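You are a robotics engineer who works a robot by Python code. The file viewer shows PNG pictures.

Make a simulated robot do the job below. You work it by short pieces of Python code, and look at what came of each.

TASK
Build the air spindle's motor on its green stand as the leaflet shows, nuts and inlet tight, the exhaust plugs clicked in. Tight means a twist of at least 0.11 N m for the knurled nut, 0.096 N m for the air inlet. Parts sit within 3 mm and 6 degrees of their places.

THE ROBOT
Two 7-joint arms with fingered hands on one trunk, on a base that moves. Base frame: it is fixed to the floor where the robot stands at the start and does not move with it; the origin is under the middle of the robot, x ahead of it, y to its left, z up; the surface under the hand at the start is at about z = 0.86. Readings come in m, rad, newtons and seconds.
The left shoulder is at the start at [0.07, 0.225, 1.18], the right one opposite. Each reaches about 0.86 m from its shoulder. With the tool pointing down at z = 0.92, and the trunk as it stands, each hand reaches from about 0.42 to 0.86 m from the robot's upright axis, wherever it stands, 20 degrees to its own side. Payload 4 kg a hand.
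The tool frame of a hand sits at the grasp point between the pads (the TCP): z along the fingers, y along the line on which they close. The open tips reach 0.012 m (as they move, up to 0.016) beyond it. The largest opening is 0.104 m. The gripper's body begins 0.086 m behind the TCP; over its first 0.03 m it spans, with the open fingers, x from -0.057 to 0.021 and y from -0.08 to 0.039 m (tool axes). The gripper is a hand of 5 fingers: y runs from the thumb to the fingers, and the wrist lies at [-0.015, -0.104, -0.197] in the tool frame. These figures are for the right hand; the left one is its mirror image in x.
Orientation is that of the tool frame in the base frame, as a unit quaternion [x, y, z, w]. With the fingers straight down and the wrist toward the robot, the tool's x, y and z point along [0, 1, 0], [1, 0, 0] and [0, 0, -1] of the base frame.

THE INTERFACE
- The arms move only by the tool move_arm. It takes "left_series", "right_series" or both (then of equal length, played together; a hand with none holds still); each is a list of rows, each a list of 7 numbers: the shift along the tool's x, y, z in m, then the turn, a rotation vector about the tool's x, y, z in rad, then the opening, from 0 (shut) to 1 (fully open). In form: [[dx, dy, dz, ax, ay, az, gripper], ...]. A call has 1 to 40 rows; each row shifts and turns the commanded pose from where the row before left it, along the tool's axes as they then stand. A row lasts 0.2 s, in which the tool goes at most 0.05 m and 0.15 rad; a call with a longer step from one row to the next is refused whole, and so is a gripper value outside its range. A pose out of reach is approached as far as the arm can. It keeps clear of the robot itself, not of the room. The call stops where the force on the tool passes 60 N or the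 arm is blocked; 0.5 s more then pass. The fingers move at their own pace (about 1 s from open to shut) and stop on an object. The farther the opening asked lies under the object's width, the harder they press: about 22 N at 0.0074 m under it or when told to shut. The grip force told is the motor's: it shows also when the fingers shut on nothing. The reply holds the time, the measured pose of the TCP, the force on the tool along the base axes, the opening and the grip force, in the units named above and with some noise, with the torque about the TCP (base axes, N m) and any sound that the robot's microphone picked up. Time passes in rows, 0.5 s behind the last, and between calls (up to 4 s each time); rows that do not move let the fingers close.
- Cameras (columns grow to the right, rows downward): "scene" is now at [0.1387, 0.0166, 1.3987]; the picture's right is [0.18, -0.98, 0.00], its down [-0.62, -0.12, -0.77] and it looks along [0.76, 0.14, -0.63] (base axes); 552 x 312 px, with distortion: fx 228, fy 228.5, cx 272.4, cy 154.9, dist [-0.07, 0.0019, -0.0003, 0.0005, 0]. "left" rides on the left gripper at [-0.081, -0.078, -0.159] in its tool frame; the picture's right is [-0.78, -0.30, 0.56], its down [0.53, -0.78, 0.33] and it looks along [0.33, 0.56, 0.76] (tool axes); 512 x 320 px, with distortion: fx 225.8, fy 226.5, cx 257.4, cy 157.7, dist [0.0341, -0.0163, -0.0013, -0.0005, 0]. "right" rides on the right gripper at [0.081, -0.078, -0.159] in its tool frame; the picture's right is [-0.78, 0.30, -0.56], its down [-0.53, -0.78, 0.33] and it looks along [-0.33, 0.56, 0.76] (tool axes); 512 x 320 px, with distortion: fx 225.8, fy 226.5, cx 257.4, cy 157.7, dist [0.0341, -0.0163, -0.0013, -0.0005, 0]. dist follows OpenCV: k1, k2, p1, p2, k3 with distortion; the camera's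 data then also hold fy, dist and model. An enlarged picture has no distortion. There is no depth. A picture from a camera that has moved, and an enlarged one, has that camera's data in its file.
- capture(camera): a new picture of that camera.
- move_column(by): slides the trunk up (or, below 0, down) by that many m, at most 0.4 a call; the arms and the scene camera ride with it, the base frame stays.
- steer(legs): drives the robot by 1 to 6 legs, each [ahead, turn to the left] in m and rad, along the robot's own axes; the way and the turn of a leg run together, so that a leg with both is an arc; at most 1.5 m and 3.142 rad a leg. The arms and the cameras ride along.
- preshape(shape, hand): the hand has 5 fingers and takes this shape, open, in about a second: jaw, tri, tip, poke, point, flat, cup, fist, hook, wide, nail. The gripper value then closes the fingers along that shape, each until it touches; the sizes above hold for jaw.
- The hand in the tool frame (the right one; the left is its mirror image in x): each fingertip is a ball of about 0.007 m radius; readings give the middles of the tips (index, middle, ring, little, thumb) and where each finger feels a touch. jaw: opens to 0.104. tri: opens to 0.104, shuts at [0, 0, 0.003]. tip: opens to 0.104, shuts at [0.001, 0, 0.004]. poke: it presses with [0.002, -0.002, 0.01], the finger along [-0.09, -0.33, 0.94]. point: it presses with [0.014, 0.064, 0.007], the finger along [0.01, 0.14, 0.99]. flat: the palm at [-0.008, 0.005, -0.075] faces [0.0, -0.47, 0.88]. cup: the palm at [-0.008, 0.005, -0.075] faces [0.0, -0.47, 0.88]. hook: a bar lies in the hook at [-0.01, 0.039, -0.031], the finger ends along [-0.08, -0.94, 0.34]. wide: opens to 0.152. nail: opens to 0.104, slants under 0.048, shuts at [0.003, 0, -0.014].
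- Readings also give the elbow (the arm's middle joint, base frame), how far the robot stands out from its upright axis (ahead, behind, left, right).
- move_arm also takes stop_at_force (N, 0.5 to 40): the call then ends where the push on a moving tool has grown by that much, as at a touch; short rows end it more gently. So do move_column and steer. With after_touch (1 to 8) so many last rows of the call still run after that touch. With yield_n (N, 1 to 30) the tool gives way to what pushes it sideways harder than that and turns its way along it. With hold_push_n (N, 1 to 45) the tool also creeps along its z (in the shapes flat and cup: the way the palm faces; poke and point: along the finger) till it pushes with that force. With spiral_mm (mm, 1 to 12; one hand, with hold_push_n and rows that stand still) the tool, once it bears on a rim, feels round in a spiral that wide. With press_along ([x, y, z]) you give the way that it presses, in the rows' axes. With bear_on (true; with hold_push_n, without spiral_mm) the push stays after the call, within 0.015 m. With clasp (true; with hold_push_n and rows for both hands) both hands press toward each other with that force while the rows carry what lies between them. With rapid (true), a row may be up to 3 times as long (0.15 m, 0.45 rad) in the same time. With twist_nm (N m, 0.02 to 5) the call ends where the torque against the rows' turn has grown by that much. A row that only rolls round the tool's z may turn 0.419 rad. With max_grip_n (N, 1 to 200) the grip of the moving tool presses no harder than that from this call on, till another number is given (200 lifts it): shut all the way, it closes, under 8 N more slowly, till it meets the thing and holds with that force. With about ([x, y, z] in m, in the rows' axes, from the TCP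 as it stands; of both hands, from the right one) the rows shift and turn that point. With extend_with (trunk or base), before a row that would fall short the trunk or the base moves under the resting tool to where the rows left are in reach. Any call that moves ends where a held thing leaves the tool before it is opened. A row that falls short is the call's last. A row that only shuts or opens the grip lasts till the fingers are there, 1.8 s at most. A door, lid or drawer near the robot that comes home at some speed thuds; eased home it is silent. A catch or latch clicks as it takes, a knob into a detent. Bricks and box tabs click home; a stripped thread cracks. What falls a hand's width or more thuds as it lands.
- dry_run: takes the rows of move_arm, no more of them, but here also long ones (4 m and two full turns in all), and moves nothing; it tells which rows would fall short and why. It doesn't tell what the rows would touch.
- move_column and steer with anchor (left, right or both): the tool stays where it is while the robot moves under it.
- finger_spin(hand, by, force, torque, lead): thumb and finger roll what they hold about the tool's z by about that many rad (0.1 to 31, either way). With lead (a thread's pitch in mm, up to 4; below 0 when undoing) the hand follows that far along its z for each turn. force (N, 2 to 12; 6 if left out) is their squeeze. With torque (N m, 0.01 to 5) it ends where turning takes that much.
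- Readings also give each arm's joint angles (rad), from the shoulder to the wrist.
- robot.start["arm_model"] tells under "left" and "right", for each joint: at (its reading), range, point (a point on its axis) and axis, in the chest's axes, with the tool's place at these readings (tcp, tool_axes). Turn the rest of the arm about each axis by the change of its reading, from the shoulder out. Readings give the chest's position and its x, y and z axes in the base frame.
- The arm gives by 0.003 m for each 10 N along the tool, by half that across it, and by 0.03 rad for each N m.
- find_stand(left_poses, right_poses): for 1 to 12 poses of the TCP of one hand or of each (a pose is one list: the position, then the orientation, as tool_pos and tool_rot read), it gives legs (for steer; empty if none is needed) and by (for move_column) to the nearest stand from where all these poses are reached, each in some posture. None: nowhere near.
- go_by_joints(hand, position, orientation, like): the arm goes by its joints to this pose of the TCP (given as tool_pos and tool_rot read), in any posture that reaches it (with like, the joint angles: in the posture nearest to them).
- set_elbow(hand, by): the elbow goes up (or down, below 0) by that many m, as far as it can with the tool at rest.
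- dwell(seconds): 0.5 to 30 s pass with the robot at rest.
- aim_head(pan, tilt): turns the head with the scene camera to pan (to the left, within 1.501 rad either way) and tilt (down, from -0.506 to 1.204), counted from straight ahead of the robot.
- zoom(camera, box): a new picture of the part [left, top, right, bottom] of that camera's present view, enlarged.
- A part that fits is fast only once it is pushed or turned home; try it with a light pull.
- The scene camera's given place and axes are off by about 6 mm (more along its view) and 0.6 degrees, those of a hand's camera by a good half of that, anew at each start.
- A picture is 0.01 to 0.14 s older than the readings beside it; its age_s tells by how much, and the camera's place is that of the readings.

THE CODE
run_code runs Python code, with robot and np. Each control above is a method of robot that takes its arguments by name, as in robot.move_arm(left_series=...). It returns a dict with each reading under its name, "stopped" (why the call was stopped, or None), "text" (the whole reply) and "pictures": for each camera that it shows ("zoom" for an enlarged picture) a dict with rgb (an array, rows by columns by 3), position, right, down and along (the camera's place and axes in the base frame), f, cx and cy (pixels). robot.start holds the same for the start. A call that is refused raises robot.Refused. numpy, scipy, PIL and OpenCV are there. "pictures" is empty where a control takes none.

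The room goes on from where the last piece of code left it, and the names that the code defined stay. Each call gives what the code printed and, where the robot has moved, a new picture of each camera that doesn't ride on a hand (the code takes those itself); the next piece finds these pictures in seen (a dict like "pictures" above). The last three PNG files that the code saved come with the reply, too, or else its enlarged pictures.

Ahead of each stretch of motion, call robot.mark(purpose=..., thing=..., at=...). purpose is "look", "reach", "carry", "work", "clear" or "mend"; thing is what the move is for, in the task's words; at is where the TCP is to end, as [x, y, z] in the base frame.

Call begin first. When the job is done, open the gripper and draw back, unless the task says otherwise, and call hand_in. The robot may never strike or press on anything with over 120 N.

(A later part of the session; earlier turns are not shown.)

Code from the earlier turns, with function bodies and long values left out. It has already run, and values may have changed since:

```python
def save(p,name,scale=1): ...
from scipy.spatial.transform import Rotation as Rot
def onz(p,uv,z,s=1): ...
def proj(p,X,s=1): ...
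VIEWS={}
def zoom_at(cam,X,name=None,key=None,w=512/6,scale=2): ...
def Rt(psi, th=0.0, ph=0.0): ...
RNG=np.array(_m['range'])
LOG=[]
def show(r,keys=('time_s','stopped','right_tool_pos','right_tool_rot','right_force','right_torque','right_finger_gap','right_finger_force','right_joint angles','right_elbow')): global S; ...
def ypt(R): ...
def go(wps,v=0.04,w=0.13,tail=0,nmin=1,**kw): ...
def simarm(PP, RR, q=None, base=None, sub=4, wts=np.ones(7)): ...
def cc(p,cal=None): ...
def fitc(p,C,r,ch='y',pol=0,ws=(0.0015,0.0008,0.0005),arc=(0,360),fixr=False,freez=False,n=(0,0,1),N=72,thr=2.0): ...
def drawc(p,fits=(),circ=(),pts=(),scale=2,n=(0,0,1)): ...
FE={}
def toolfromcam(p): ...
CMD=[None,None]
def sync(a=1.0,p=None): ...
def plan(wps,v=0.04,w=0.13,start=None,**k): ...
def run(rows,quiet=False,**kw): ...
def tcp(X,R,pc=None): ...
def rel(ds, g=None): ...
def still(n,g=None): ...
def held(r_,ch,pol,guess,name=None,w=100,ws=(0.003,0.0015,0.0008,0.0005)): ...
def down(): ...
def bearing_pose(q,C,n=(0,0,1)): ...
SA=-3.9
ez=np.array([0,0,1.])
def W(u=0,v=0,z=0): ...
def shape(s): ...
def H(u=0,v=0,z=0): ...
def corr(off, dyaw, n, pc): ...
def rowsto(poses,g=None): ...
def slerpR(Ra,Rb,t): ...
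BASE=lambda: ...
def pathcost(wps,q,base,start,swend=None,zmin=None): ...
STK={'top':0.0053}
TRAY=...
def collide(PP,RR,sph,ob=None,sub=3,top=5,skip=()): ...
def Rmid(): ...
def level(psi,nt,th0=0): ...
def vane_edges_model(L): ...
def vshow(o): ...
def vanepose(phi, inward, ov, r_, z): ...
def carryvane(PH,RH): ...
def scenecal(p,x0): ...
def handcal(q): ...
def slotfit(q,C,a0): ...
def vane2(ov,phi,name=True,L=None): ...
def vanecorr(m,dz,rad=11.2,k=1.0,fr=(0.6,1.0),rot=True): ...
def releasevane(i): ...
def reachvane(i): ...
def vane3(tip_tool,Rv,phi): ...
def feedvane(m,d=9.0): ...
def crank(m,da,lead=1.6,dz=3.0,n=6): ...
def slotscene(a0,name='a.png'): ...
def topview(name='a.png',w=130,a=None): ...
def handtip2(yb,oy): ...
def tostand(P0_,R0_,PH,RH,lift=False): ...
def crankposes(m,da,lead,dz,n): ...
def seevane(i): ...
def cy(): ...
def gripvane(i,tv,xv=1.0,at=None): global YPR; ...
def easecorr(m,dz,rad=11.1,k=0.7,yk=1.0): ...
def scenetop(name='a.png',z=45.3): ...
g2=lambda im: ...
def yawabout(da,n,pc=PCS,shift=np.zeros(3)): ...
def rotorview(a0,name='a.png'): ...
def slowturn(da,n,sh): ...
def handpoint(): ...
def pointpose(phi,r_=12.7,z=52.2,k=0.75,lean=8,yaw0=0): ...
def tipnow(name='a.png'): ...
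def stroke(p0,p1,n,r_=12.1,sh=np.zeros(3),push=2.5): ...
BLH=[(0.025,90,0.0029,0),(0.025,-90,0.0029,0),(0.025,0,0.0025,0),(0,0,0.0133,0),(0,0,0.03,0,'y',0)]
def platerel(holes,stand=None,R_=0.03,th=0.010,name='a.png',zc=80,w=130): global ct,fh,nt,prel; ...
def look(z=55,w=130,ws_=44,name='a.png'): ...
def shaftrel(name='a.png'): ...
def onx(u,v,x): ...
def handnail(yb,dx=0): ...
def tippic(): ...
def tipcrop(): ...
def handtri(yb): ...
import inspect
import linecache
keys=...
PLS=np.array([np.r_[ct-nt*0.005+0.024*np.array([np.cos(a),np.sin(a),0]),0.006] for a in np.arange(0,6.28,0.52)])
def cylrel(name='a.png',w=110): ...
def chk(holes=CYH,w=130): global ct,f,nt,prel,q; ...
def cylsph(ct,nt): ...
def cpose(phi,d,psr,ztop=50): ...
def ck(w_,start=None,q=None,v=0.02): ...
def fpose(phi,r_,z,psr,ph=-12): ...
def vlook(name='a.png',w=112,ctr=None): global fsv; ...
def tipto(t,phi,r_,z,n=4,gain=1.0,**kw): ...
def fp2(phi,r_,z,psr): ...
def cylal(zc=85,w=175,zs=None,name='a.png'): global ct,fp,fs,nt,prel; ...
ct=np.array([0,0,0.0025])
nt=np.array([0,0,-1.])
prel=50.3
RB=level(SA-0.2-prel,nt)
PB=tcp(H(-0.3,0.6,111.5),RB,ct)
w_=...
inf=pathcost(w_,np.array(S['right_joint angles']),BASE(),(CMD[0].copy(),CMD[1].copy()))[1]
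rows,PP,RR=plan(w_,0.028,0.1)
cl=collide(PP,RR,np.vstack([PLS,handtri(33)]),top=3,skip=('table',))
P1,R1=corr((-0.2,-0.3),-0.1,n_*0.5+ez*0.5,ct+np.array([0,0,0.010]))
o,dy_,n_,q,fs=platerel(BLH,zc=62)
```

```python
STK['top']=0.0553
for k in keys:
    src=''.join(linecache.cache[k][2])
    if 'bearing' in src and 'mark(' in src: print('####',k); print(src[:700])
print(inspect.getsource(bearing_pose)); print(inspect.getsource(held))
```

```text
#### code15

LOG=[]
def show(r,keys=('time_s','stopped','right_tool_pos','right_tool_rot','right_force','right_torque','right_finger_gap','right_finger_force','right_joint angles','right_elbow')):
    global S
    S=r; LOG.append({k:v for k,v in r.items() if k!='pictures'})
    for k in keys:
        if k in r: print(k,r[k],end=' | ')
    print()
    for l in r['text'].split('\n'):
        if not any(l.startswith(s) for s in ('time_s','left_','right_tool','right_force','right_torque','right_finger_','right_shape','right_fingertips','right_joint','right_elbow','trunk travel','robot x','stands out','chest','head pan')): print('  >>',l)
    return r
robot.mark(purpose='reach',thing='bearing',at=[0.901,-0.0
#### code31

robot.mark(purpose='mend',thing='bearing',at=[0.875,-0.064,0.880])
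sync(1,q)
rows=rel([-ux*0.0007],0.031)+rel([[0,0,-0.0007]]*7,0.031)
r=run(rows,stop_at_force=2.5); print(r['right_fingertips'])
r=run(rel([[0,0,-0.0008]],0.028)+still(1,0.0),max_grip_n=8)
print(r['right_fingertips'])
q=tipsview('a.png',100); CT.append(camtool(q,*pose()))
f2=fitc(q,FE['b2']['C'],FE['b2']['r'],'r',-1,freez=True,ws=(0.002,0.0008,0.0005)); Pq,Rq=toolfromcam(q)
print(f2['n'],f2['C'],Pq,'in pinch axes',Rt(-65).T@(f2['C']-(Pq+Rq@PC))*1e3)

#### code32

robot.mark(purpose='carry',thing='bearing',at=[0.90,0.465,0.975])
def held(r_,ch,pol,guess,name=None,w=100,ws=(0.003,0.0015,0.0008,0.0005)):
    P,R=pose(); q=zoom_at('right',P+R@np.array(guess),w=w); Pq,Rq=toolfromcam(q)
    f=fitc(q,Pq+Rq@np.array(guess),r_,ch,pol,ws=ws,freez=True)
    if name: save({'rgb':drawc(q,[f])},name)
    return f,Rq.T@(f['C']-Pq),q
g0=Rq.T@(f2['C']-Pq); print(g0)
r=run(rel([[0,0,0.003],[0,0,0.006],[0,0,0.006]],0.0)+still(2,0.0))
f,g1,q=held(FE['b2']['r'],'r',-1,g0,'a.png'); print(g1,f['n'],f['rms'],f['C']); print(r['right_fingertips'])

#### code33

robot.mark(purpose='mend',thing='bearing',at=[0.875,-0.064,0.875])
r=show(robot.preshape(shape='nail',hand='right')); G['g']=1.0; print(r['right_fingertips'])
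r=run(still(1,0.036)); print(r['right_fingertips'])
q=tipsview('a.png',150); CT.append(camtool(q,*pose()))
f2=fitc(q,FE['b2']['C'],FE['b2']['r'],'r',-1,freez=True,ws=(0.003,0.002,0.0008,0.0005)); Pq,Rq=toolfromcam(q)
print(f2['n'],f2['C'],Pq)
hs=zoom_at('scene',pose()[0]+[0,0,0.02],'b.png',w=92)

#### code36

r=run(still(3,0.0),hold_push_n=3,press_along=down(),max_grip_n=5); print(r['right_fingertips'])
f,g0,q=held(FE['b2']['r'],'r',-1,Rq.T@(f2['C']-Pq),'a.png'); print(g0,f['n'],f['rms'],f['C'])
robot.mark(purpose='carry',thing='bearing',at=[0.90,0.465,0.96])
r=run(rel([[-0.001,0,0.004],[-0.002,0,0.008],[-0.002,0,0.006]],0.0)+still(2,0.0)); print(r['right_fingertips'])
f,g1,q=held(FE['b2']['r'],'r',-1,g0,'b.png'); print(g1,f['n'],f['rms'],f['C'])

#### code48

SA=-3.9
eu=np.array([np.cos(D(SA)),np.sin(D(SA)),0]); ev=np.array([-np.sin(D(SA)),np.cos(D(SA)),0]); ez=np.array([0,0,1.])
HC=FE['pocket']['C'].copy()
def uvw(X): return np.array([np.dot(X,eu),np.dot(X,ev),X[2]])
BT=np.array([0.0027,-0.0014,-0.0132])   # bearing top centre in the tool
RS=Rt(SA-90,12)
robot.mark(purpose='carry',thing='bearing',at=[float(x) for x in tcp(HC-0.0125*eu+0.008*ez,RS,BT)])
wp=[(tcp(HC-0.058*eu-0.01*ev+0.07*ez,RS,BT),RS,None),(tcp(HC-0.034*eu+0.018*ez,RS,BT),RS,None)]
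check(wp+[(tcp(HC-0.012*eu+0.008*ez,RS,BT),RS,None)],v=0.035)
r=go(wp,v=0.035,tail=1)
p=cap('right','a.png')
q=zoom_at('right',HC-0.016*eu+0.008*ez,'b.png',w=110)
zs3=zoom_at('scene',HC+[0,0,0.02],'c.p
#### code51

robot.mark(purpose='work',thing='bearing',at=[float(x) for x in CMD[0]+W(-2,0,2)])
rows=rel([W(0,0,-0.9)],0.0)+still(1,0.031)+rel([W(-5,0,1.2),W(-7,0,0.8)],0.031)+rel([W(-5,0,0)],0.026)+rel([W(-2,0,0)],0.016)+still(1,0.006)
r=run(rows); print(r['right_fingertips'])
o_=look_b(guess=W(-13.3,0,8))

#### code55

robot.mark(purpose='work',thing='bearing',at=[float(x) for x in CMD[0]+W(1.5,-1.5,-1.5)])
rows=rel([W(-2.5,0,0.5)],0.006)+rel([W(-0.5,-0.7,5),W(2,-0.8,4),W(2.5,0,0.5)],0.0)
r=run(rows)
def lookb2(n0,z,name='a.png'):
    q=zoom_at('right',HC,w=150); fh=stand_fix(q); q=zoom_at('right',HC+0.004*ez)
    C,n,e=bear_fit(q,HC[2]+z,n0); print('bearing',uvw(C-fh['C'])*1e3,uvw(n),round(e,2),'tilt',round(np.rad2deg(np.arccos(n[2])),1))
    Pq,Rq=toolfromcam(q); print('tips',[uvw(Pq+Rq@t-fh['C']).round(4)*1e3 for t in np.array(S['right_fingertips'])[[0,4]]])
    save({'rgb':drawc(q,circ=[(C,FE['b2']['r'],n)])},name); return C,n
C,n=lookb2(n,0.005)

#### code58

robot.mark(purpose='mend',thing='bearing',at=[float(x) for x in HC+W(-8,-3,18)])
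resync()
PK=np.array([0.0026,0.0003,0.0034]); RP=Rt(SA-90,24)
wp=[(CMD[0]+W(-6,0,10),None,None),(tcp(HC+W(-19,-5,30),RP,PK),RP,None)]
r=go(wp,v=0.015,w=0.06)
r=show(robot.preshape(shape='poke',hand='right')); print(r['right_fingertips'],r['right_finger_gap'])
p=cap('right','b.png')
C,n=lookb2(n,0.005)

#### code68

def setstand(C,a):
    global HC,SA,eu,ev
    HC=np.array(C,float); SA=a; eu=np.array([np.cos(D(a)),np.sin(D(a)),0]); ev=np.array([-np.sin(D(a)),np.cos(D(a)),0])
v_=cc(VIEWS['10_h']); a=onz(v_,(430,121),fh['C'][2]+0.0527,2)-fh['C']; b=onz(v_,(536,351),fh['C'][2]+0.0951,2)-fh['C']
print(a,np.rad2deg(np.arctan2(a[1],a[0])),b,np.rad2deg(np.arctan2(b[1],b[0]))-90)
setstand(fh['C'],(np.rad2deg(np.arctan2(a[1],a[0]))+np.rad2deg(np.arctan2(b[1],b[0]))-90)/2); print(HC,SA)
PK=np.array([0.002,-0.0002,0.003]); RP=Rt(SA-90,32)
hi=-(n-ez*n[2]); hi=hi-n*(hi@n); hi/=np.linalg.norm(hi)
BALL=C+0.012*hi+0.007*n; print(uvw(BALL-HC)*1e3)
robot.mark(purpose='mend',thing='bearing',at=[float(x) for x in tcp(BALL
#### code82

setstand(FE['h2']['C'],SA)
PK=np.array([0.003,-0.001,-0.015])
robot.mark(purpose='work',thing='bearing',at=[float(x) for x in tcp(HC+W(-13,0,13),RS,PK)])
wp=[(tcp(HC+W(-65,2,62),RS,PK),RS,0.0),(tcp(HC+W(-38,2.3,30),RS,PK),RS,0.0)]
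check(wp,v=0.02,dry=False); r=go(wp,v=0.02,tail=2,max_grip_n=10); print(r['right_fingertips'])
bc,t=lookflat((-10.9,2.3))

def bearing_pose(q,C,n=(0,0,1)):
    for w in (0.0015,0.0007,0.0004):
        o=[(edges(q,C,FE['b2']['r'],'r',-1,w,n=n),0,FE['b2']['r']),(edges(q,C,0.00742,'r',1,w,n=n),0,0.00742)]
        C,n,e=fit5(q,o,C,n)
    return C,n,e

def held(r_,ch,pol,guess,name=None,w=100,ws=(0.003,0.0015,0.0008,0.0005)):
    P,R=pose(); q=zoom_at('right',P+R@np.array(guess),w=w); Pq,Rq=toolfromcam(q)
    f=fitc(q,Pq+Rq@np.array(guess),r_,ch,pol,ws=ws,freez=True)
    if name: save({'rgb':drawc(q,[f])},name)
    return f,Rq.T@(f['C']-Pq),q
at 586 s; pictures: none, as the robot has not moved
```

```python
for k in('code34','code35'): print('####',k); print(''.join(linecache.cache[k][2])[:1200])
print(len(LOG))
for i,l in enumerate(LOG[:60]):
    if l.get('right_shape')=='nail' and 'right_tool_pos' in l and i<22+12:
        R_=Rot.from_quat(l['right_tool_rot']).as_matrix()
        print(i,l['time_s'],l['right_tool_pos'],[float(x) for x in ypt(R_)],l['right_finger_gap'],l['right_finger_force'],l['right_fingertips'][0],l['right_fingertips'][4],l.get('right_touch'))
print(FE['b2'].keys(),FE['b2']['r'])
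v=VIEWS['33_b1']; f1=fitc(v,np.array([0.7574,0.1204,0.8755]),FE['b2']['r'],'r',-1,ws=(0.003,0.0015,0.0008,0.0005)); print(f1['C'],f1['n'])
im=[drawc(v,[f1]),drawc(VIEWS['33_purple']),drawc(VIEWS['33_sleeve'])] if '33_purple' in VIEWS and '33_sleeve' in VIEWS else [drawc(v,[f1])]
save({'rgb':np.hstack(im)},'a.png',0.6)
```

```text
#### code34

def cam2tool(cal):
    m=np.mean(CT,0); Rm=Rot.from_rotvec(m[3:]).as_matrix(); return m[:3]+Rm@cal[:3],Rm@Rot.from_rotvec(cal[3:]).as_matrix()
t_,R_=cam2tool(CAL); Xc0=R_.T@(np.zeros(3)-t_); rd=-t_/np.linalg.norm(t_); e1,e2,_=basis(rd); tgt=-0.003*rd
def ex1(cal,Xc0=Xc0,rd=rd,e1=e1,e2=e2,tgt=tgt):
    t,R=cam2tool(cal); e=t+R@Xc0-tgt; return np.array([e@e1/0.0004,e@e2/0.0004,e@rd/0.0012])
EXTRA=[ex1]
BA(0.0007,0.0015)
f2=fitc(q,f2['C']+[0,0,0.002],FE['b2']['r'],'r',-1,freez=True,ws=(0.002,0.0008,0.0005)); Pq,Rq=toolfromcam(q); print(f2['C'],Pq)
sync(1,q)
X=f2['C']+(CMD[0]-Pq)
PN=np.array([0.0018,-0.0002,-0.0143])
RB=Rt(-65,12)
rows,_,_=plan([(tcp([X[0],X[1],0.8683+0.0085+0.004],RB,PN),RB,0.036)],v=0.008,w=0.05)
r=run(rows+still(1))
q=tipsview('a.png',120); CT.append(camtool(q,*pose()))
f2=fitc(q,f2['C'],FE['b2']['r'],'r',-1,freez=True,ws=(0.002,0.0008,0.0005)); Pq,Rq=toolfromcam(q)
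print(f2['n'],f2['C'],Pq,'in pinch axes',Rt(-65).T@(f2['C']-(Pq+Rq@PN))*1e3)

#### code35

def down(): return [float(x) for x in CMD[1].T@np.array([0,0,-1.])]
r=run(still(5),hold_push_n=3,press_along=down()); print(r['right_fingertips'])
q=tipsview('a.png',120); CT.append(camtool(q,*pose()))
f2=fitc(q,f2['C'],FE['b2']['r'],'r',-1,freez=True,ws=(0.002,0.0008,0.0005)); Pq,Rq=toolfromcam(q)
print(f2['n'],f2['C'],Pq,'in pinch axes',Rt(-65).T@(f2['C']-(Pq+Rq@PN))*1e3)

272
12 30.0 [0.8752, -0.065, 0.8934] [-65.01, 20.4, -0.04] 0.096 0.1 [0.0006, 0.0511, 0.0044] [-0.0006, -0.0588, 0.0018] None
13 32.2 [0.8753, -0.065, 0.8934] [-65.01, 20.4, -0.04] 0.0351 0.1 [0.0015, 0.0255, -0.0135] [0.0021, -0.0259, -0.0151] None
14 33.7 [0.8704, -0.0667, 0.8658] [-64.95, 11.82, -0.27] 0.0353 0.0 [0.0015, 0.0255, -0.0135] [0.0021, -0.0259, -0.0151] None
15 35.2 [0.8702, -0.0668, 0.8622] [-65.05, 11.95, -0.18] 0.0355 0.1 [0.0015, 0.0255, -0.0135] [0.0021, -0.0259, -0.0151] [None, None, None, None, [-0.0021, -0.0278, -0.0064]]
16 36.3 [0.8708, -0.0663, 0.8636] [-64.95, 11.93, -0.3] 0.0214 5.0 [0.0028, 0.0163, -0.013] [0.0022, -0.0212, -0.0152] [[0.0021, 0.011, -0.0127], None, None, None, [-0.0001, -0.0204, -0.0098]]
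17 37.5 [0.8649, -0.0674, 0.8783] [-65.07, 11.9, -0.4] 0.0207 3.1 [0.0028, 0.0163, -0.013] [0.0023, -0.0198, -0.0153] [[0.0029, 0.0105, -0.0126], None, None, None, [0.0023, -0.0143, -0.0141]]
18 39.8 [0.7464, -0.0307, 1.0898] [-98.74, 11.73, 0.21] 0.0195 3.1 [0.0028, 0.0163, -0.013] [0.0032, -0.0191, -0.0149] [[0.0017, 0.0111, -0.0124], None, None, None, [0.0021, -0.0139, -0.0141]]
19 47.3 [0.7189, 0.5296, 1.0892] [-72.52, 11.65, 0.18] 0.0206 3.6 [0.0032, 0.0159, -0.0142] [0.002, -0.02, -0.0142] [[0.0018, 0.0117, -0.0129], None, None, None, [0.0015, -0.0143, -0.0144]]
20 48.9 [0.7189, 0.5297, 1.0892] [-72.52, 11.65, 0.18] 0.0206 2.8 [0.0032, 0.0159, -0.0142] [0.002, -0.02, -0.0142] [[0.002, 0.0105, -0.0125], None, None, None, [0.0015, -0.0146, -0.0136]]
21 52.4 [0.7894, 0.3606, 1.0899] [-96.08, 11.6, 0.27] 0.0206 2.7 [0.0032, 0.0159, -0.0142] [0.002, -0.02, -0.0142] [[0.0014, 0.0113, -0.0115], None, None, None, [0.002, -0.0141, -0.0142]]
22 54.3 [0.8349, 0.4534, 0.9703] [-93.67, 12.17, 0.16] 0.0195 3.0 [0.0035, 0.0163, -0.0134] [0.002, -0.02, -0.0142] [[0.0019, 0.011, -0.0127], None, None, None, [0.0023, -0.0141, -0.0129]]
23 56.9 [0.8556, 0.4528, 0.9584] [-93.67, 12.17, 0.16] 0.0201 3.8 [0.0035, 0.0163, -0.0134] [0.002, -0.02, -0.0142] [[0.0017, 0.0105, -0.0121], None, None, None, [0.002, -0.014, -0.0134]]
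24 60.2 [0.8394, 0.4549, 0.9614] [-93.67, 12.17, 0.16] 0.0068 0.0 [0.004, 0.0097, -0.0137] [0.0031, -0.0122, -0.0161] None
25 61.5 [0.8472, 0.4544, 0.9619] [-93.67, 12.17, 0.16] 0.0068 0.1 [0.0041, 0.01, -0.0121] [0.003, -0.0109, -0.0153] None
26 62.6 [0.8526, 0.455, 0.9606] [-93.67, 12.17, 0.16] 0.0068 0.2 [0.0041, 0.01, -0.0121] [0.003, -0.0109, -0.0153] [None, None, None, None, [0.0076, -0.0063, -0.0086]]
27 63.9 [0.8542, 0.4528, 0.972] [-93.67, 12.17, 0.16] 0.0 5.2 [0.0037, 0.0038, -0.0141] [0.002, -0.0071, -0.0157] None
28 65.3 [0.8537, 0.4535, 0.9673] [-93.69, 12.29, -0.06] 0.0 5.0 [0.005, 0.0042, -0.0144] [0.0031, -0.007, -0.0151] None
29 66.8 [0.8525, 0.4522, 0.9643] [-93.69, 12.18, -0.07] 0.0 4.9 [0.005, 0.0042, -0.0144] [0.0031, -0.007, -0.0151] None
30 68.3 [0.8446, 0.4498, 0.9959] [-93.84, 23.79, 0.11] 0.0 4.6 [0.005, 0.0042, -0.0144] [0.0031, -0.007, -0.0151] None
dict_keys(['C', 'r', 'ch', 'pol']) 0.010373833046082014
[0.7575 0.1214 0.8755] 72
at 586 s; pictures: a.png
```

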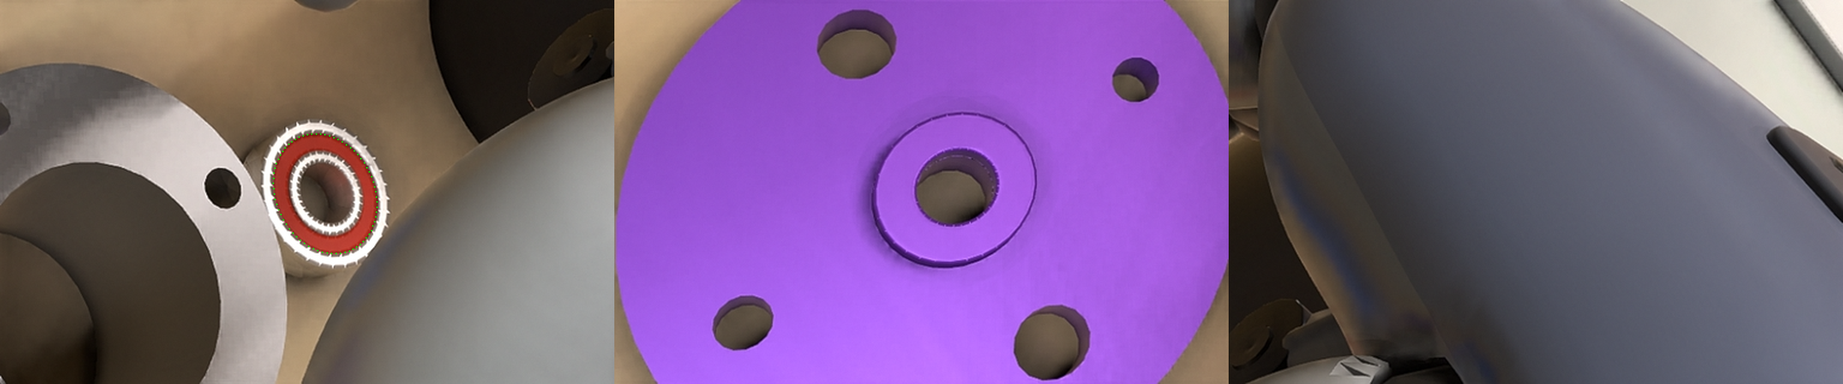

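```python
B1=np.array([0.7575,0.1212,0.8755]); BT=np.array([0.0026,-0.0014,-0.0132]); TRAY.pop('b1',None)
print(TRAY)
def vclear(X,R,pc,sph,h=0.05,skip=(),ob=None,top=1):
    P=X-R@pc; return collide([P+ez*h,P],[R,R],sph,ob=ob,sub=8,top=top,skip=skip)
HN=np.vstack([handnail(25.5),handnail(18)])
for th in(-25,-18,-12,-6,0,6,12):
    a_=[(psr,vclear(H(0,0,63.8),Rt(SA+psr,th),BT,np.vstack([handnail(18),handnail(23)]),skip=('housing',))[0][1]) for psr in range(-66,57,3)]
    a_=sorted(a_,key=lambda x:-x[1])[:3]
    b_=[(ps,vclear(B1,Rt(ps,th),BT,HN,skip=('table',))[0][1]) for ps in(-200,-185,-170,-155,-80,-65,-50,-35,-20,-5,10,25,40)]
    print(th,[(p,float(c)) for p,c in a_],'|',[(p,float(c)) for p,c in b_])
```

```text
{'sleeve': (0.742, 0.049, 0.036, 0.946), 'cup': (0.7104, 0.2105, 0.009, 0.8975), 'inlet': (0.7354, -0.0576, 0.01, 0.912), 'purple': (0.8215, 0.2463, 0.035, 0.882), 'n1': (0.907, 0.3, 0.008, 0.884), 'white': (0.645, 0.29, 0.02, 0.88)}
-25 [(45, 5.4), (48, 5.3), (42, 4.7)] | [(-200, -9.1), (-185, -6.7), (-170, -12.0), (-155, -12.0), (-80, -3.9), (-65, -4.5), (-50, -4.3), (-35, -4.8), (-20, -1.2), (-5, 5.2), (10, 8.5), (25, 8.6), (40, 5.6)]
-18 [(48, 5.4), (51, 4.5), (45, 4.4)] | [(-200, -0.8), (-185, 2.0), (-170, -7.1), (-155, -12.0), (-80, -5.5), (-65, -10.1), (-50, -10.5), (-35, -8.7), (-20, -5.7), (-5, 0.6), (10, 2.3), (25, 3.7), (40, 4.9)]
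-12 [(48, 5.8), (51, 4.8), (45, 4.7)] | [(-200, 7.1), (-185, 8.7), (-170, -0.6), (-155, -8.0), (-80, -8.3), (-65, -11.0), (-50, -11.0), (-35, -11.0), (-20, -8.3), (-5, -3.7), (10, -2.7), (25, 0.1), (40, 4.2)]
-6 [(48, 6.2), (45, 5.3), (51, 5.1)] | [(-200, 15.4), (-185, 15.0), (-170, 6.2), (-155, -1.6), (-80, -9.8), (-65, -11.0), (-50, -11.0), (-35, -11.0), (-20, -11.0), (-5, -7.8), (10, -7.2), (25, -3.0), (40, -0.9)]
0 [(45, 6.3), (48, 6.3), (42, 5.5)] | [(-200, 23.7), (-185, 21.5), (-170, 13.1), (-155, 5.1), (-80, -10.0), (-65, -11.0), (-50, -11.0), (-35, -11.0), (-20, -11.0), (-5, -8.0), (10, -8.0), (25, -5.7), (40, -7.2)]
6 [(48, 6.1), (51, 5.5), (45, 5.3)] | [(-200, 29.7), (-185, 28.2), (-170, 20.1), (-155, 11.2), (-80, -11.8), (-65, -11.6), (-50, -11.0), (-35, -11.0), (-20, -11.0), (-5, -10.3), (10, -11.2), (25, -10.9), (40, -13.5)]
12 [(48, 6.1), (51, 5.3), (45, 5.1)] | [(-200, 29.9), (-185, 26.9), (-170, 24.5), (-155, 14.6), (-80, -12.0), (-65, -12.0), (-50, -12.0), (-35, -11.0), (-20, -14.6), (-5, -15.5), (10, -15.5), (25, -15.5), (40, -18.0)]
at 586 s; pictures: none, as the robot has not moved
```

```python
q0=np.array(S['right_joint angles']); st=(CMD[0].copy(),CMD[1].copy())
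def short(inf): return {k:(float(v) if k!='q' else v) for k,v in inf.items()}
def via_psi(P0,P1,ps0,ps1,th0,th1,n=4,lift=0.0,ph=0.,g=0.036):
    out=[]
    for t in np.linspace(0,1,n+1)[1:]:
        out.append((P0+(P1-P0)*t+ez*lift*np.sin(np.pi*t),Rt(ps0+(ps1-ps0)*t,th0+(th1-th0)*t,ph*np.sin(np.pi*t)),g))
    return out
for base in(BASE(),(0.0425,0.353,40,1.352),(0.0425,0.353,30,1.352),(0.0425,0.353,50,1.27)):
  print(base)
  for ps,th in((-170,0),(-160,6),(-185,0),(0,-25),(12,-25),(25,-25),(30,-20),(40,-15)):
    R_=Rt(ps,th); P_=tcp(B1,R_,BT); Pa=np.array([0.78,0.30,1.08])
    w_=[(CMD[0]+ez*0.06,CMD[1],0.07),(Pa,Rt(-68),0.07)]+via_psi(Pa,P_+ez*0.10,-68,ps,0,th)+[(P_,R_,0.036)]
    oo=simarm(*plan(w_,start=st)[1:],q=q0,base=base,sub=2)[3:]; Q=np.array([o[0] for o in oo])
    print('  ',ps,th,'mg %.2f err %.4f clr %.3f elb %.3f'%(np.minimum(Q-RNG[:,0],RNG[:,1]-Q)[3:].min(),max(o[3] for o in oo[3:]),min(o[2] for o in oo),max(o[4][2] for o in oo)),Q[-1].round(2))
```

```text
(0.0422, 0.3523, np.float64(50.30569441248628), 1.3532)
   -170 0 mg 0.00 err 0.0793 clr 0.041 elb 1.321 [ 0.53  1.28 -0.95  0.86 -1.51  1.75  0.12]
   -160 6 mg 0.01 err 0.0170 clr 0.026 elb 1.321 [ 0.8   0.9  -1.28  0.1  -1.59  1.67 -0.31]
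   -185 0 mg 0.00 err 0.0934 clr 0.060 elb 1.321 [ 0.94  0.88 -0.8   0.03 -1.9   1.74 -0.2 ]
   0 -25 mg 0.12 err 0.0000 clr 0.047 elb 1.373 [ 0.76  1.48 -1.79  1.46 -2.74  0.8  -1.44]
   12 -25 mg 0.00 err 0.0111 clr 0.042 elb 1.383 [ 0.78  1.52 -1.86  1.48 -2.86  0.67 -1.4 ]
   25 -25 mg 0.00 err 0.0367 clr 0.039 elb 1.391 [ 1.01  1.54 -2.15  1.49 -2.86  0.54 -1.3 ]
   30 -20 mg 0.00 err 0.1505 clr 0.053 elb 1.395 [ 1.95  1.78 -2.57  1.45 -2.86  0.29 -1.7 ]
   40 -15 mg 0.00 err 0.1386 clr 0.062 elb 1.401 [ 1.96  1.84 -2.57  1.37 -2.86  0.04 -2.12]
(0.0425, 0.353, 40, 1.352)
   -170 0 mg 0.00 err 0.6937 clr -0.046 elb 1.338 [-1.15 -0.4   0.48  2.41  2.86  2.01  3.  ]
   -160 6 mg 0.00 err 0.2505 clr -0.050 elb 1.294 [ 1.17  0.96  1.03  0.03 -1.14 -1.56  3.  ]
   -185 0 mg 0.00 err 0.1915 clr -0.026 elb 1.483 [ 1.02 -0.04  1.52  1.62 -1.29 -2.01  2.3 ]
   0 -25 mg 0.14 err 0.0000 clr -0.050 elb 1.208 [ 0.07  0.33  0.59  1.41 -0.24 -1.03  0.05]
   12 -25 mg 0.00 err 1.0508 clr -0.050 elb 1.574 [0.39 0.03 1.15 1.44 2.86 0.88 2.3 ]
   25 -25 mg 0.00 err 1.2318 clr -0.047 elb 1.609 [-1.15  1.97  0.19  1.48 -0.09 -0.56  2.08]
   30 -20 mg 0.10 err 0.0000 clr -0.050 elb 1.220 [-0.08  0.46  0.64  1.4   0.45 -0.89 -0.6 ]
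   40 -15 mg 0.00 err 1.2206 clr -0.048 elb 1.644 [-1.15 -0.4  -2.57  0.03 -2.86 -2.01  3.  ]
(0.0425, 0.353, 30, 1.352)
   -170 0 mg 0.00 err 0.4921 clr 0.190 elb 1.452 [-1.15  2.56  0.64  0.58  2.86 -1.37  2.9 ]
   -160 6 mg 0.00 err 0.4124 clr 0.116 elb 1.478 [-1.15  2.57  0.36  0.53  2.82 -1.4   2.93]
   -185 0 mg 0.00 err 0.4241 clr 0.191 elb 1.452 [-1.15  2.46  0.26  0.43  2.86 -1.55  3.  ]
   0 -25 mg 0.00 err 0.0119 clr -0.049 elb 1.242 [ 0.32  0.9  -0.59  1.3   0.17 -1.08  0.84]
   12 -25 mg 0.00 err 0.0058 clr -0.044 elb 1.260 [ 0.5   1.08 -1.02  1.35 -2.85  0.86 -2.2 ]
   25 -25 mg 0.00 err 0.1887 clr 0.072 elb 1.452 [-1.15  2.25  0.16  1.47 -0.   -0.55  2.11]
   30 -20 mg 0.00 err 0.0079 clr 0.037 elb 1.456 [ 1.44  0.24  2.49  1.33 -0.51 -0.72 -2.62]
   40 -15 mg 0.00 err 0.1634 clr 0.016 elb 1.452 [ 0.85  1.32 -1.52  1.47  0.44 -0.27  0.75]
(0.0425, 0.353, 50, 1.27)
   -170 0 mg 0.00 err 0.0126 clr -0.003 elb 1.260 [ 0.98  1.06 -1.65  0.21 -1.18  1.81 -0.24]
   -160 6 mg 0.00 err 0.0086 clr 0.018 elb 1.260 [ 0.99  1.19 -1.59  0.59 -1.38  1.72 -0.1 ]
   -185 0 mg 0.00 err 0.0152 clr 0.004 elb 1.262 [ 0.97  1.18 -1.67  0.38 -0.98  1.77  0.04]
   0 -25 mg 0.00 err 0.0000 clr 0.026 elb 1.301 [ 1.07  1.69 -1.88  1.67 -2.63  0.9  -1.7 ]
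   12 -25 mg 0.00 err 0.0000 clr 0.019 elb 1.309 [ 1.12  1.74 -1.96  1.69 -2.76  0.74 -1.77]
   25 -25 mg 0.00 err 0.0028 clr 0.010 elb 1.316 [ 1.28  1.81 -2.11  1.69 -2.86  0.55 -1.9 ]
   30 -20 mg 0.01 err 0.0000 clr 0.007 elb 1.321 [ 1.41  1.86 -2.19  1.64 -2.75  0.37 -2.11]
   40 -15 mg 0.00 err 0.0084 clr 0.018 elb 1.343 [ 1.29  1.85 -2.12  1.54 -2.18  0.1  -2.73]
at 586 s; pictures: none, as the robot has not moved
```

```python
for ps,th in((0,-25),(3,-22),(5,-20),(-3,-28)):
    R_=Rt(ps,th); P_=tcp(B1,R_,BT); Pa=np.array([0.80,0.28,1.05]); Ra=Rt(-35,-10,2)
    w_=[(CMD[0]+ez*0.055,CMD[1],0.07),(CMD[0]+[-0.01,-0.05,0.06],Rt(-62,-2),0.07),(Pa,Ra,0.07),(P_+[0.005,0.02,0.09],Rt(ps-5,th),0.04),(P_+ez*0.03,R_,0.036),(P_,R_,0.036)]
    inf=pathcost(w_,q0,BASE(),st)[1]; print(ps,th,vclear(B1,R_,BT,HN,skip=('table',),top=2),short(inf))
    RS=Rt(SA+45,th); PS=tcp(H(0,0,63.8),RS,BT)
    w2=[(P_+[0,0.005,0.06],R_,0.),(np.r_[0.81,0.30,1.05],Rt(12,th),0.),(PS+[0,-0.02,0.055],RS,0.),(PS+ez*0.045,RS,0.),(PS,RS,0.)]
    print('   ',short(pathcost(w2,inf['q'],BASE(),(P_,R_))[1]),vclear(H(0,0,63.8),RS,BT,np.vstack([handnail(18),handnail(23)]),skip=('housing',),top=2))
```

```text
0 -25 [('sleeve', np.float64(6.9), 1, [-40.0, 2.0, -46.0]), ('cup', np.float64(45.6), 1, [3.0, -50.0, -75.0])] {'n': 15.0, 'mg': 0.12, 'elb': -0.044, 'clr': 0.047, 'err': 0.0, 'wall': 0.061, 'sw': 50.0, 'q': array([ 0.79,  1.48, -1.82,  1.46, -2.74,  0.79, -1.44])}
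    {'n': 14.0, 'mg': 0.15, 'elb': -0.051, 'clr': 0.053, 'err': 0.0, 'wall': 0.053, 'sw': 4.0, 'q': array([ 1.14,  1.11, -1.42,  1.33, -2.49,  1.07, -2.36])} [('rodR', np.float64(5.4), 1, [-26.0, -4.0, -40.0]), ('rodL', np.float64(6.5), 1, [3.0, 22.0, -16.0])]
3 -22 [('sleeve', np.float64(5.3), 1, [-40.0, 2.0, -46.0]), ('cup', np.float64(51.0), 1, [3.0, -50.0, -75.0])] {'n': 15.0, 'mg': 0.06, 'elb': -0.051, 'clr': 0.047, 'err': 0.0, 'wall': 0.061, 'sw': 52.0, 'q': array([ 0.8 ,  1.51, -1.85,  1.47, -2.8 ,  0.7 , -1.39])}
    {'n': 14.0, 'mg': 0.09, 'elb': -0.048, 'clr': 0.052, 'err': 0.0, 'wall': 0.051, 'sw': 4.0, 'q': array([ 1.14,  1.13, -1.41,  1.33, -2.45,  1.03, -2.36])} [('rodR', np.float64(4.8), 1, [-26.0, -4.0, -40.0]), ('rodL', np.float64(6.7), 1, [3.0, 22.0, -16.0])]
5 -20 [('sleeve', np.float64(3.9), 1, [-39.0, -5.0, -51.0]), ('cup', np.float64(54.7), 1, [3.0, -50.0, -75.0])] {'n': 15.0, 'mg': 0.01, 'elb': -0.049, 'clr': 0.047, 'err': 0.0, 'wall': 0.061, 'sw': 53.0, 'q': array([ 0.8 ,  1.52, -1.87,  1.47, -2.85,  0.64, -1.35])}
    {'n': 14.0, 'mg': 0.05, 'elb': -0.046, 'clr': 0.052, 'err': 0.0, 'wall': 0.05, 'sw': 4.0, 'q': array([ 1.13,  1.14, -1.39,  1.32, -2.42,  1.01, -2.37])} [('rodR', np.float64(4.6), 1, [-26.0, -4.0, -40.0]), ('rodL', np.float64(6.8), 1, [3.0, 22.0, -16.0])]
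-3 -28 [('sleeve', np.float64(8.0), 1, [-41.0, 8.0, -41.0]), ('cup', np.float64(40.3), 1, [3.0, -50.0, -75.0])] {'n': 15.0, 'mg': 0.18, 'elb': -0.047, 'clr': 0.048, 'err': 0.0, 'wall': 0.061, 'sw': 48.0, 'q': array([ 0.79,  1.45, -1.8 ,  1.44, -2.68,  0.88, -1.48])}
    {'n': 14.0, 'mg': 0.2, 'elb': -0.046, 'clr': 0.054, 'err': 0.0, 'wall': 0.055, 'sw': 5.0, 'q': array([ 1.15,  1.09, -1.44,  1.32, -2.53,  1.11, -2.35])} [('rodL', np.float64(5.3), 1, [-10.0, 28.0, -47.0]), ('rodR', np.float64(6.1), 1, [-26.0, -4.0, -40.0])]
at 586 s; pictures: none, as the robot has not moved
```

```python
RBe=Rt(0,-25); PBe=tcp(B1,RBe,BT)
robot.mark(purpose='clear',thing='blue plate',at=[0.80,0.28,1.05])
r=run(still(1,0.068)); sync(0.7)
w_=[(CMD[0]+ez*0.03,CMD[1],0.07),(CMD[0]+ez*0.056,CMD[1],0.07),(CMD[0]+[-0.01,-0.05,0.06],Rt(-62,-2),0.07),(np.array([0.80,0.28,1.05]),Rt(-35,-10,2),0.07)]
rows,PP,RR=plan(w_); cl=collide(PP[2:],RR[2:],handtri(42),top=2); print(cl); assert cl[0][1]>3
r=go(w_); assert not r['stopped']
robot.mark(purpose='reach',thing='bearing',at=[float(x) for x in PBe])
shape('nail')
w_=[(PBe+[0.005,0.025,0.10],Rt(-5,-25),0.04),(PBe+[0,0.004,0.032],RBe,0.036)]
r=go(w_,tail=2); print(r['right_fingertips'])
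def bear(C,w=100,name='a.png',n=(0,0,1)):
    q=zoom_at('right',C,w=w); f=fitc(q,C,FE['b2']['r'],'r',-1,freez=True,ws=(0.003,0.0015,0.0008,0.0005)); C2,n2,e=bearing_pose(q,f['C'],n); Pq,Rq=toolfromcam(q)
    print('bearing',C2.round(4),'n',n2.round(3),'e %.2f'%e,f['n'],'in tool',(Rq.T@(C2-Pq)*1e3).round(2),'grip pt - bearing',((Pq+Rq@BT-C2)*1e3).round(2))
    save({'rgb':g2(drawc(q,[f],pts=[Pq+Rq@np.array(S['right_fingertips'][i]) for i in(0,4)]))},name); return C2,n2,Pq,Rq,q
C2,n2,Pq,Rq,q=bear(B1,w=130)
q1=zoom_at('scene',B1+[0,-0.02,0.04],w=60); save({'rgb':g2(q1['rgb'])},'b.png',2)
```

```text
time_s 587.8 | stopped None | right_tool_pos [0.8501, 0.4445, 1.0227] | right_force [-1.1, -0.1, 0.0] | right_torque [-0.02, 0.0, 0.0] | right_finger_gap 0.0682 | right_finger_force 0.1 | right_joint angles [1.269, 0.703, -1.377, 0.654, -2.292, 1.676, -1.119] | 
  >> right_mean force: [0.19, -0.11, 0.25]
  >> right joints allow a turn about the tool's z of: [0.175, -1.92]
  >> stops so far: 1
  meas-cmd mm [-1.2  0.5 -0.8] deg [-0.2   0.25  0.04] ypt [-68.1, -0.29, -0.29] swivel,clear (-3.9, 0.101)
[('rodL', np.float64(23.4), 1, [0.0, -43.0, 3.0]), ('rodR', np.float64(24.4), 2, [0.0, -43.0, 3.0])]
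time_s 589.9 | stopped None | right_tool_pos [0.7998, 0.2796, 1.0477] | right_force [0.2, 0.3, 0.2] | right_torque [0.02, -0.01, 0.02] | right_finger_gap 0.0702 | right_finger_force 0.1 | right_joint angles [1.173, 1.398, -1.428, 1.524, -2.232, 1.525, -1.487] | 
  >> right joints allow a turn about the tool's z of: [1.571, -1.222]
  >> stops so far: 1
  meas-cmd mm [-0.2 -0.4 -2.3] deg [ 0.29 -0.15 -0.21] ypt [-35.55, -9.67, 2.02] swivel,clear (8.1, 0.143)
time_s 590.8 | stopped None | right_tool_pos [0.8002, 0.2792, 1.0478] | right_force [-0.3, 0.5, -0.6] | right_finger_gap 0.0903 | 
  >> stops so far: 1
[[0.0014, 0.058, 0.0023], [-0.0092, -0.0042, -0.0417], [-0.0253, -0.0069, -0.0557], [-0.0363, -0.0082, -0.0623], [0.0004, -0.0587, 0.0005]]
time_s 593.3 | stopped None | right_tool_pos [0.7578, 0.1183, 0.8968] | right_force [0.4, 1.0, 0.2] | right_torque [-0.02, -0.02, -0.01] | right_finger_gap 0.0359 | right_finger_force 0.0 | right_joint angles [0.778, 1.555, -1.728, 1.555, -2.705, 0.843, -1.524] | 
  >> right_mean force: [-0.13, 0.03, -0.74]
  >> right joints allow a turn about the tool's z of: [2.269, -0.524]
  >> stops so far: 1
  meas-cmd mm [-1.1  1.   0.2] deg [ 0.25 -0.1  -0.06] ypt [-0.06, -24.75, -0.1] swivel,clear (45.3, 0.054)
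[[0.002, 0.025, -0.0144], [-0.0093, -0.0035, -0.0467], [-0.0249, -0.0066, -0.0555], [-0.0363, -0.0082, -0.0623], [0.0015, -0.0262, -0.0146]]
bearing [0.757  0.1202 0.8748] n [ 0.004 -0.013  1.   ] e 0.40 72 in tool [10.64  0.74 18.36] grip pt - bearing [-2.26  5.89 32.02]
at 593 s; pictures: scene, a.png, b.png
```

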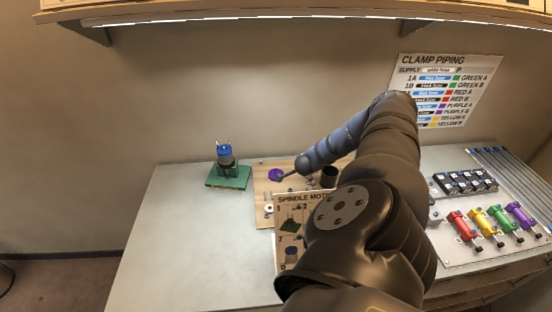

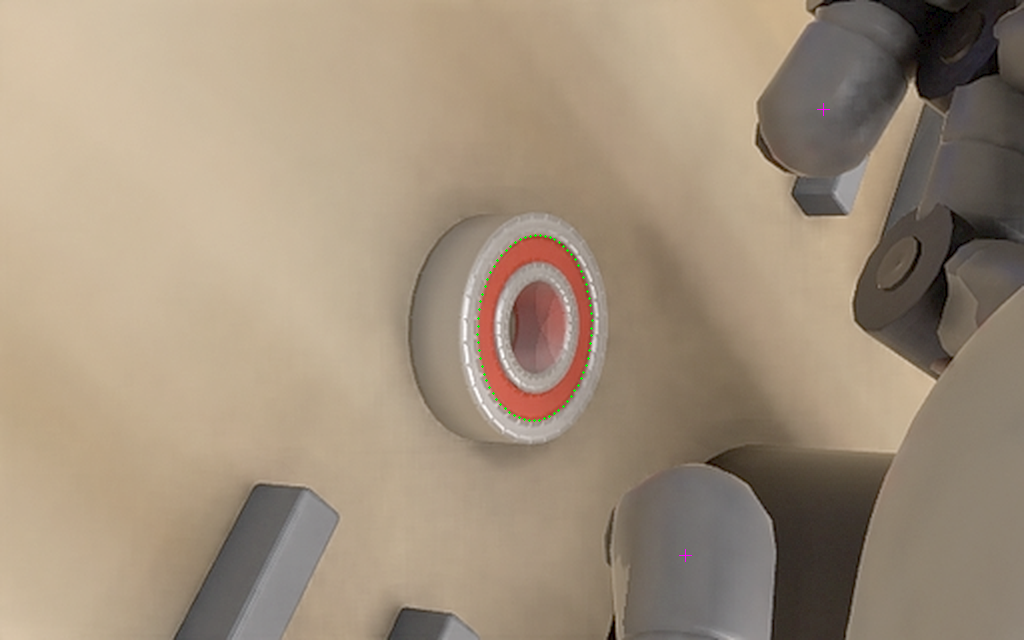

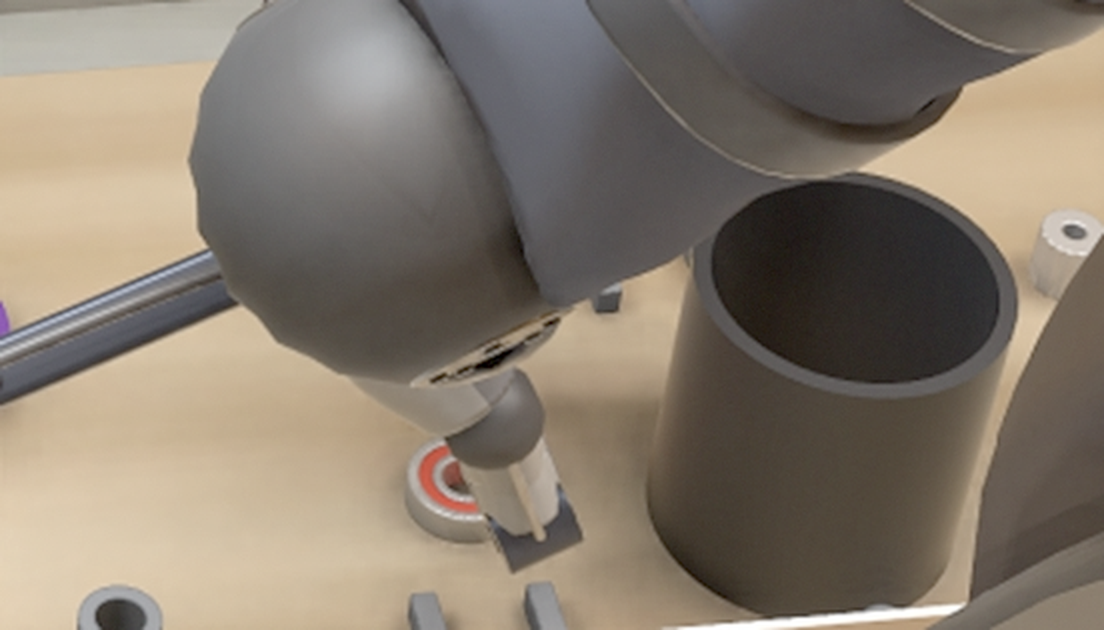

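```python
v=cc(q)
def hgt(v,pb,pt,z0=0.8675):
    Xb=onz(v,pb,z0,2); zs=np.linspace(0,0.02,201); e=[np.linalg.norm(proj(v,Xb+ez*z,2)-np.array(pt)) for z in zs]; return Xb.round(4),zs[np.argmin(e)],round(min(e),1)
print(hgt(v,(255,487),(303,488)), hgt(v,(402,609),(447,611)), hgt(v,(805,215),(848,215)))
h=hgt(v,(255,487),(303,488))[1]
for p_ in((303,488),(337,515),(222,638),(275,638),(447,611),(477,635)): print(p_,onz(v,p_,0.8675+h,2).round(4))
Pt=tcp(C2,Rq,BT)
for s in handnail(25.5):
    X=Pt+Rq@s[:3]
    if X[2]-s[3]<0.8675+0.014: print((s*1e3).round(),X.round(4),'bottom above tray %.1f'%((X[2]-s[3]-0.8675)*1e3))
```

```text
(array([0.726 , 0.1417, 0.8675]), np.float64(0.0067), np.float64(3.4)) (array([0.7247, 0.1159, 0.8675]), np.float64(0.0064), np.float64(4.1)) (array([0.8075, 0.0671, 0.8675]), np.float64(0.0074), np.float64(1.1))
(303, 488) [0.7263 0.1418 0.8742]
(337, 515) [0.7261 0.1363 0.8742]
(222, 638) [0.7106 0.1433 0.8742]
(275, 638) [0.7132 0.1373 0.8742]
(447, 611) [0.7249 0.1164 0.8742]
(477, 635) [0.7248 0.1106 0.8742]
[  3.  26. -15.   8.] [0.7839 0.1213 0.8764] bottom above tray 1.4
[  3.  30. -16.   8.] [0.7881 0.1222 0.8777] bottom above tray 2.4
[  4.  34. -18.   8.] [0.7924 0.123  0.8789] bottom above tray 3.4
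[  4.  38. -20.   8.] [0.7966 0.1239 0.8802] bottom above tray 4.5
[  4.  42. -21.   8.] [0.8008 0.1247 0.8815] bottom above tray 5.5
[  5.  46. -27.   9.] [0.8041 0.128  0.8869] bottom above tray 10.5
[  3. -26. -15.   8.] [0.7329 0.1213 0.8762] bottom above tray 1.2
[  3. -30. -16.   8.] [0.7279 0.1219 0.8773] bottom above tray 1.9
[  3. -36. -18.   8.] [0.7229 0.1224 0.8784] bottom above tray 2.7
[  3. -40. -19.   9.] [0.7178 0.1229 0.8795] bottom above tray 3.4
[  3. -46. -20.   9.] [0.7128 0.1234 0.8806] bottom above tray 4.1
[  3. -47. -27.  10.] [0.7111 0.1264 0.887 ] bottom above tray 9.7
at 593 s; pictures: none, as the robot has not moved
```

```python
PN=np.array([0.0027,-0.0008,-0.0142])
dd=C2+ez*0.0015-(Pq+Rq@PN); print(dd*1e3)
r=run(rel([dd*0.4+[dd[0]*0.2,dd[1]*0.2,0],dd*0.3+[dd[0]*0.05,dd[1]*0.05,0],[0,0,dd[2]*0.15],[0,0,dd[2]*0.08],[0,0,dd[2]*0.07],[0,0,-0.001]],0.036),stop_at_force=3)
print(r['right_fingertips'],r.get('right_touch'))
C2,n2,Pq,Rq,q=bear(C2,w=110); print('pinch - bearing',((Pq+Rq@PN-C2)*1e3).round(2))
```

```text
[  1.6615  -6.4031 -31.393 ]
time_s 595.5 | stopped stopped in row 6 (right hand): the force on the tool changed by as much as was asked; the commanded pose now lies on the row's line, as far along as the tool got | right_tool_pos [0.7609, 0.1131, 0.8683] | right_force [0.3, 0.6, 0.7] | right_torque [0.0, 0.05, -0.03] | right_finger_gap 0.0359 | right_finger_force 0.2 | right_joint angles [0.737, 1.485, -1.749, 1.459, -2.733, 0.792, -1.459] | 
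  >> right joints allow a turn about the tool's z of: [2.094, -0.524]
  >> stops so far: 1
  >> stopped in row 6 (right hand): the force on the tool changed by as much as was asked; the commanded pose now lies on the row's line, as far along as the tool got
  meas-cmd mm [0.8 1.6 4. ] deg [ 0.1  -0.   -0.14] ypt [-0.16, -24.81, -0.03] swivel,clear (48.7, 0.049)
[[0.002, 0.025, -0.0144], [-0.0093, -0.0035, -0.0467], [-0.0249, -0.0066, -0.0555], [-0.0363, -0.0082, -0.0623], [0.002, -0.0262, -0.0151]] None
bearing [0.7567 0.1209 0.8751] n [ 0.01  -0.016  1.   ] e 0.45 69 in tool [ 3.96 -2.51 -9.47] grip pt - bearing [1.11 0.33 3.96]
pinch - bearing [1.71 0.84 4.82]
at 595 s; pictures: scene, a.png
```

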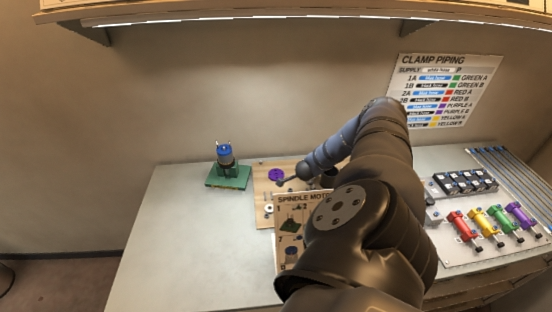

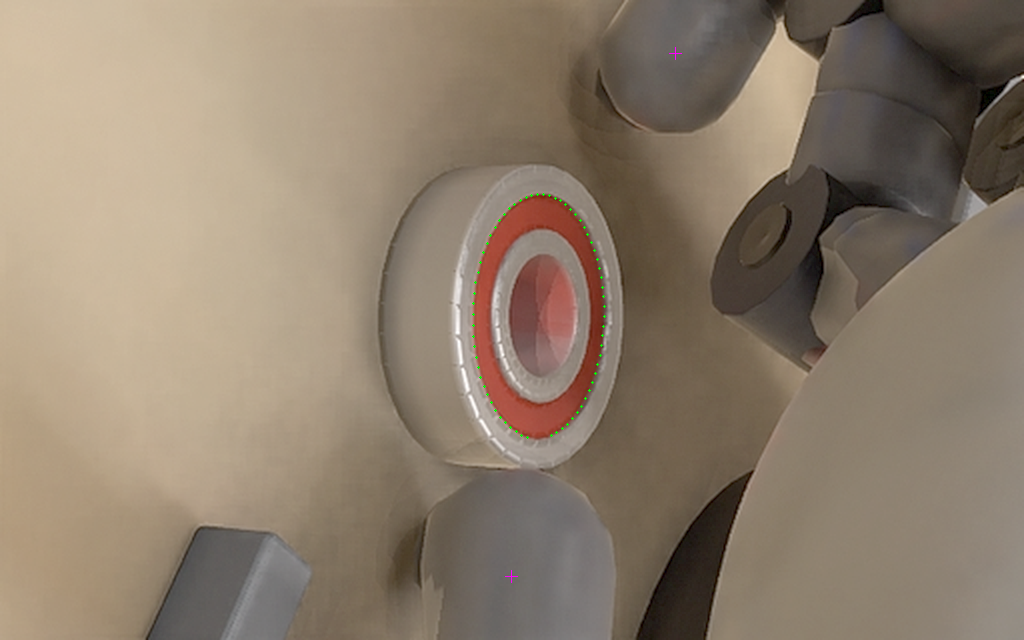

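```python
r=run(rel([[-0.0012,-0.0004,-0.0008]],0.036)+still(4,0.036),hold_push_n=3,press_along=down())
print(r['right_fingertips'],r.get('right_touch'))
C2,n2,Pq,Rq,q=bear(C2,w=110); print('pinch - bearing',((Pq+Rq@PN-C2)*1e3).round(2))
q1=zoom_at('scene',B1+[-0.01,0,0.01],w=40); save({'rgb':g2(q1['rgb'])},'b.png',2)
```

```text
time_s 596.6 | stopped None | right_tool_pos [0.7595, 0.1124, 0.8684] | right_force [2.2, 1.4, 3.0] | right_torque [-0.01, 0.13, -0.04] | right_finger_gap 0.0363 | right_finger_force 0.1 | right_joint angles [0.733, 1.485, -1.749, 1.463, -2.735, 0.792, -1.456] | 
  >> right_mean force: [1.16, 1.4, 3.29]
  >> right_touch: [-, -, -, -, [0.0004, -0.0345, -0.0087]]
  >> right joints allow a turn about the tool's z of: [2.094, -0.524]
  >> stops so far: 1
  meas-cmd mm [0.6 1.3 0.9] deg [ 0.18  0.08 -0.15] ypt [-0.18, -24.73, 0.04] swivel,clear (48.9, 0.047)
[[0.002, 0.025, -0.0144], [-0.0093, -0.0035, -0.0467], [-0.0249, -0.0066, -0.0555], [-0.0363, -0.0082, -0.0623], [0.0022, -0.025, -0.0153]] [None, None, None, None, [0.0004, -0.0345, -0.0087]]
bearing [0.7558 0.122  0.8744] n [ 0.009 -0.018  1.   ] e 0.44 65 in tool [ 3.62 -1.01 -9.5 ] grip pt - bearing [-0.39  0.61  3.79]
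pinch - bearing [0.21 1.12 4.66]
at 597 s; pictures: scene, a.png, b.png
```

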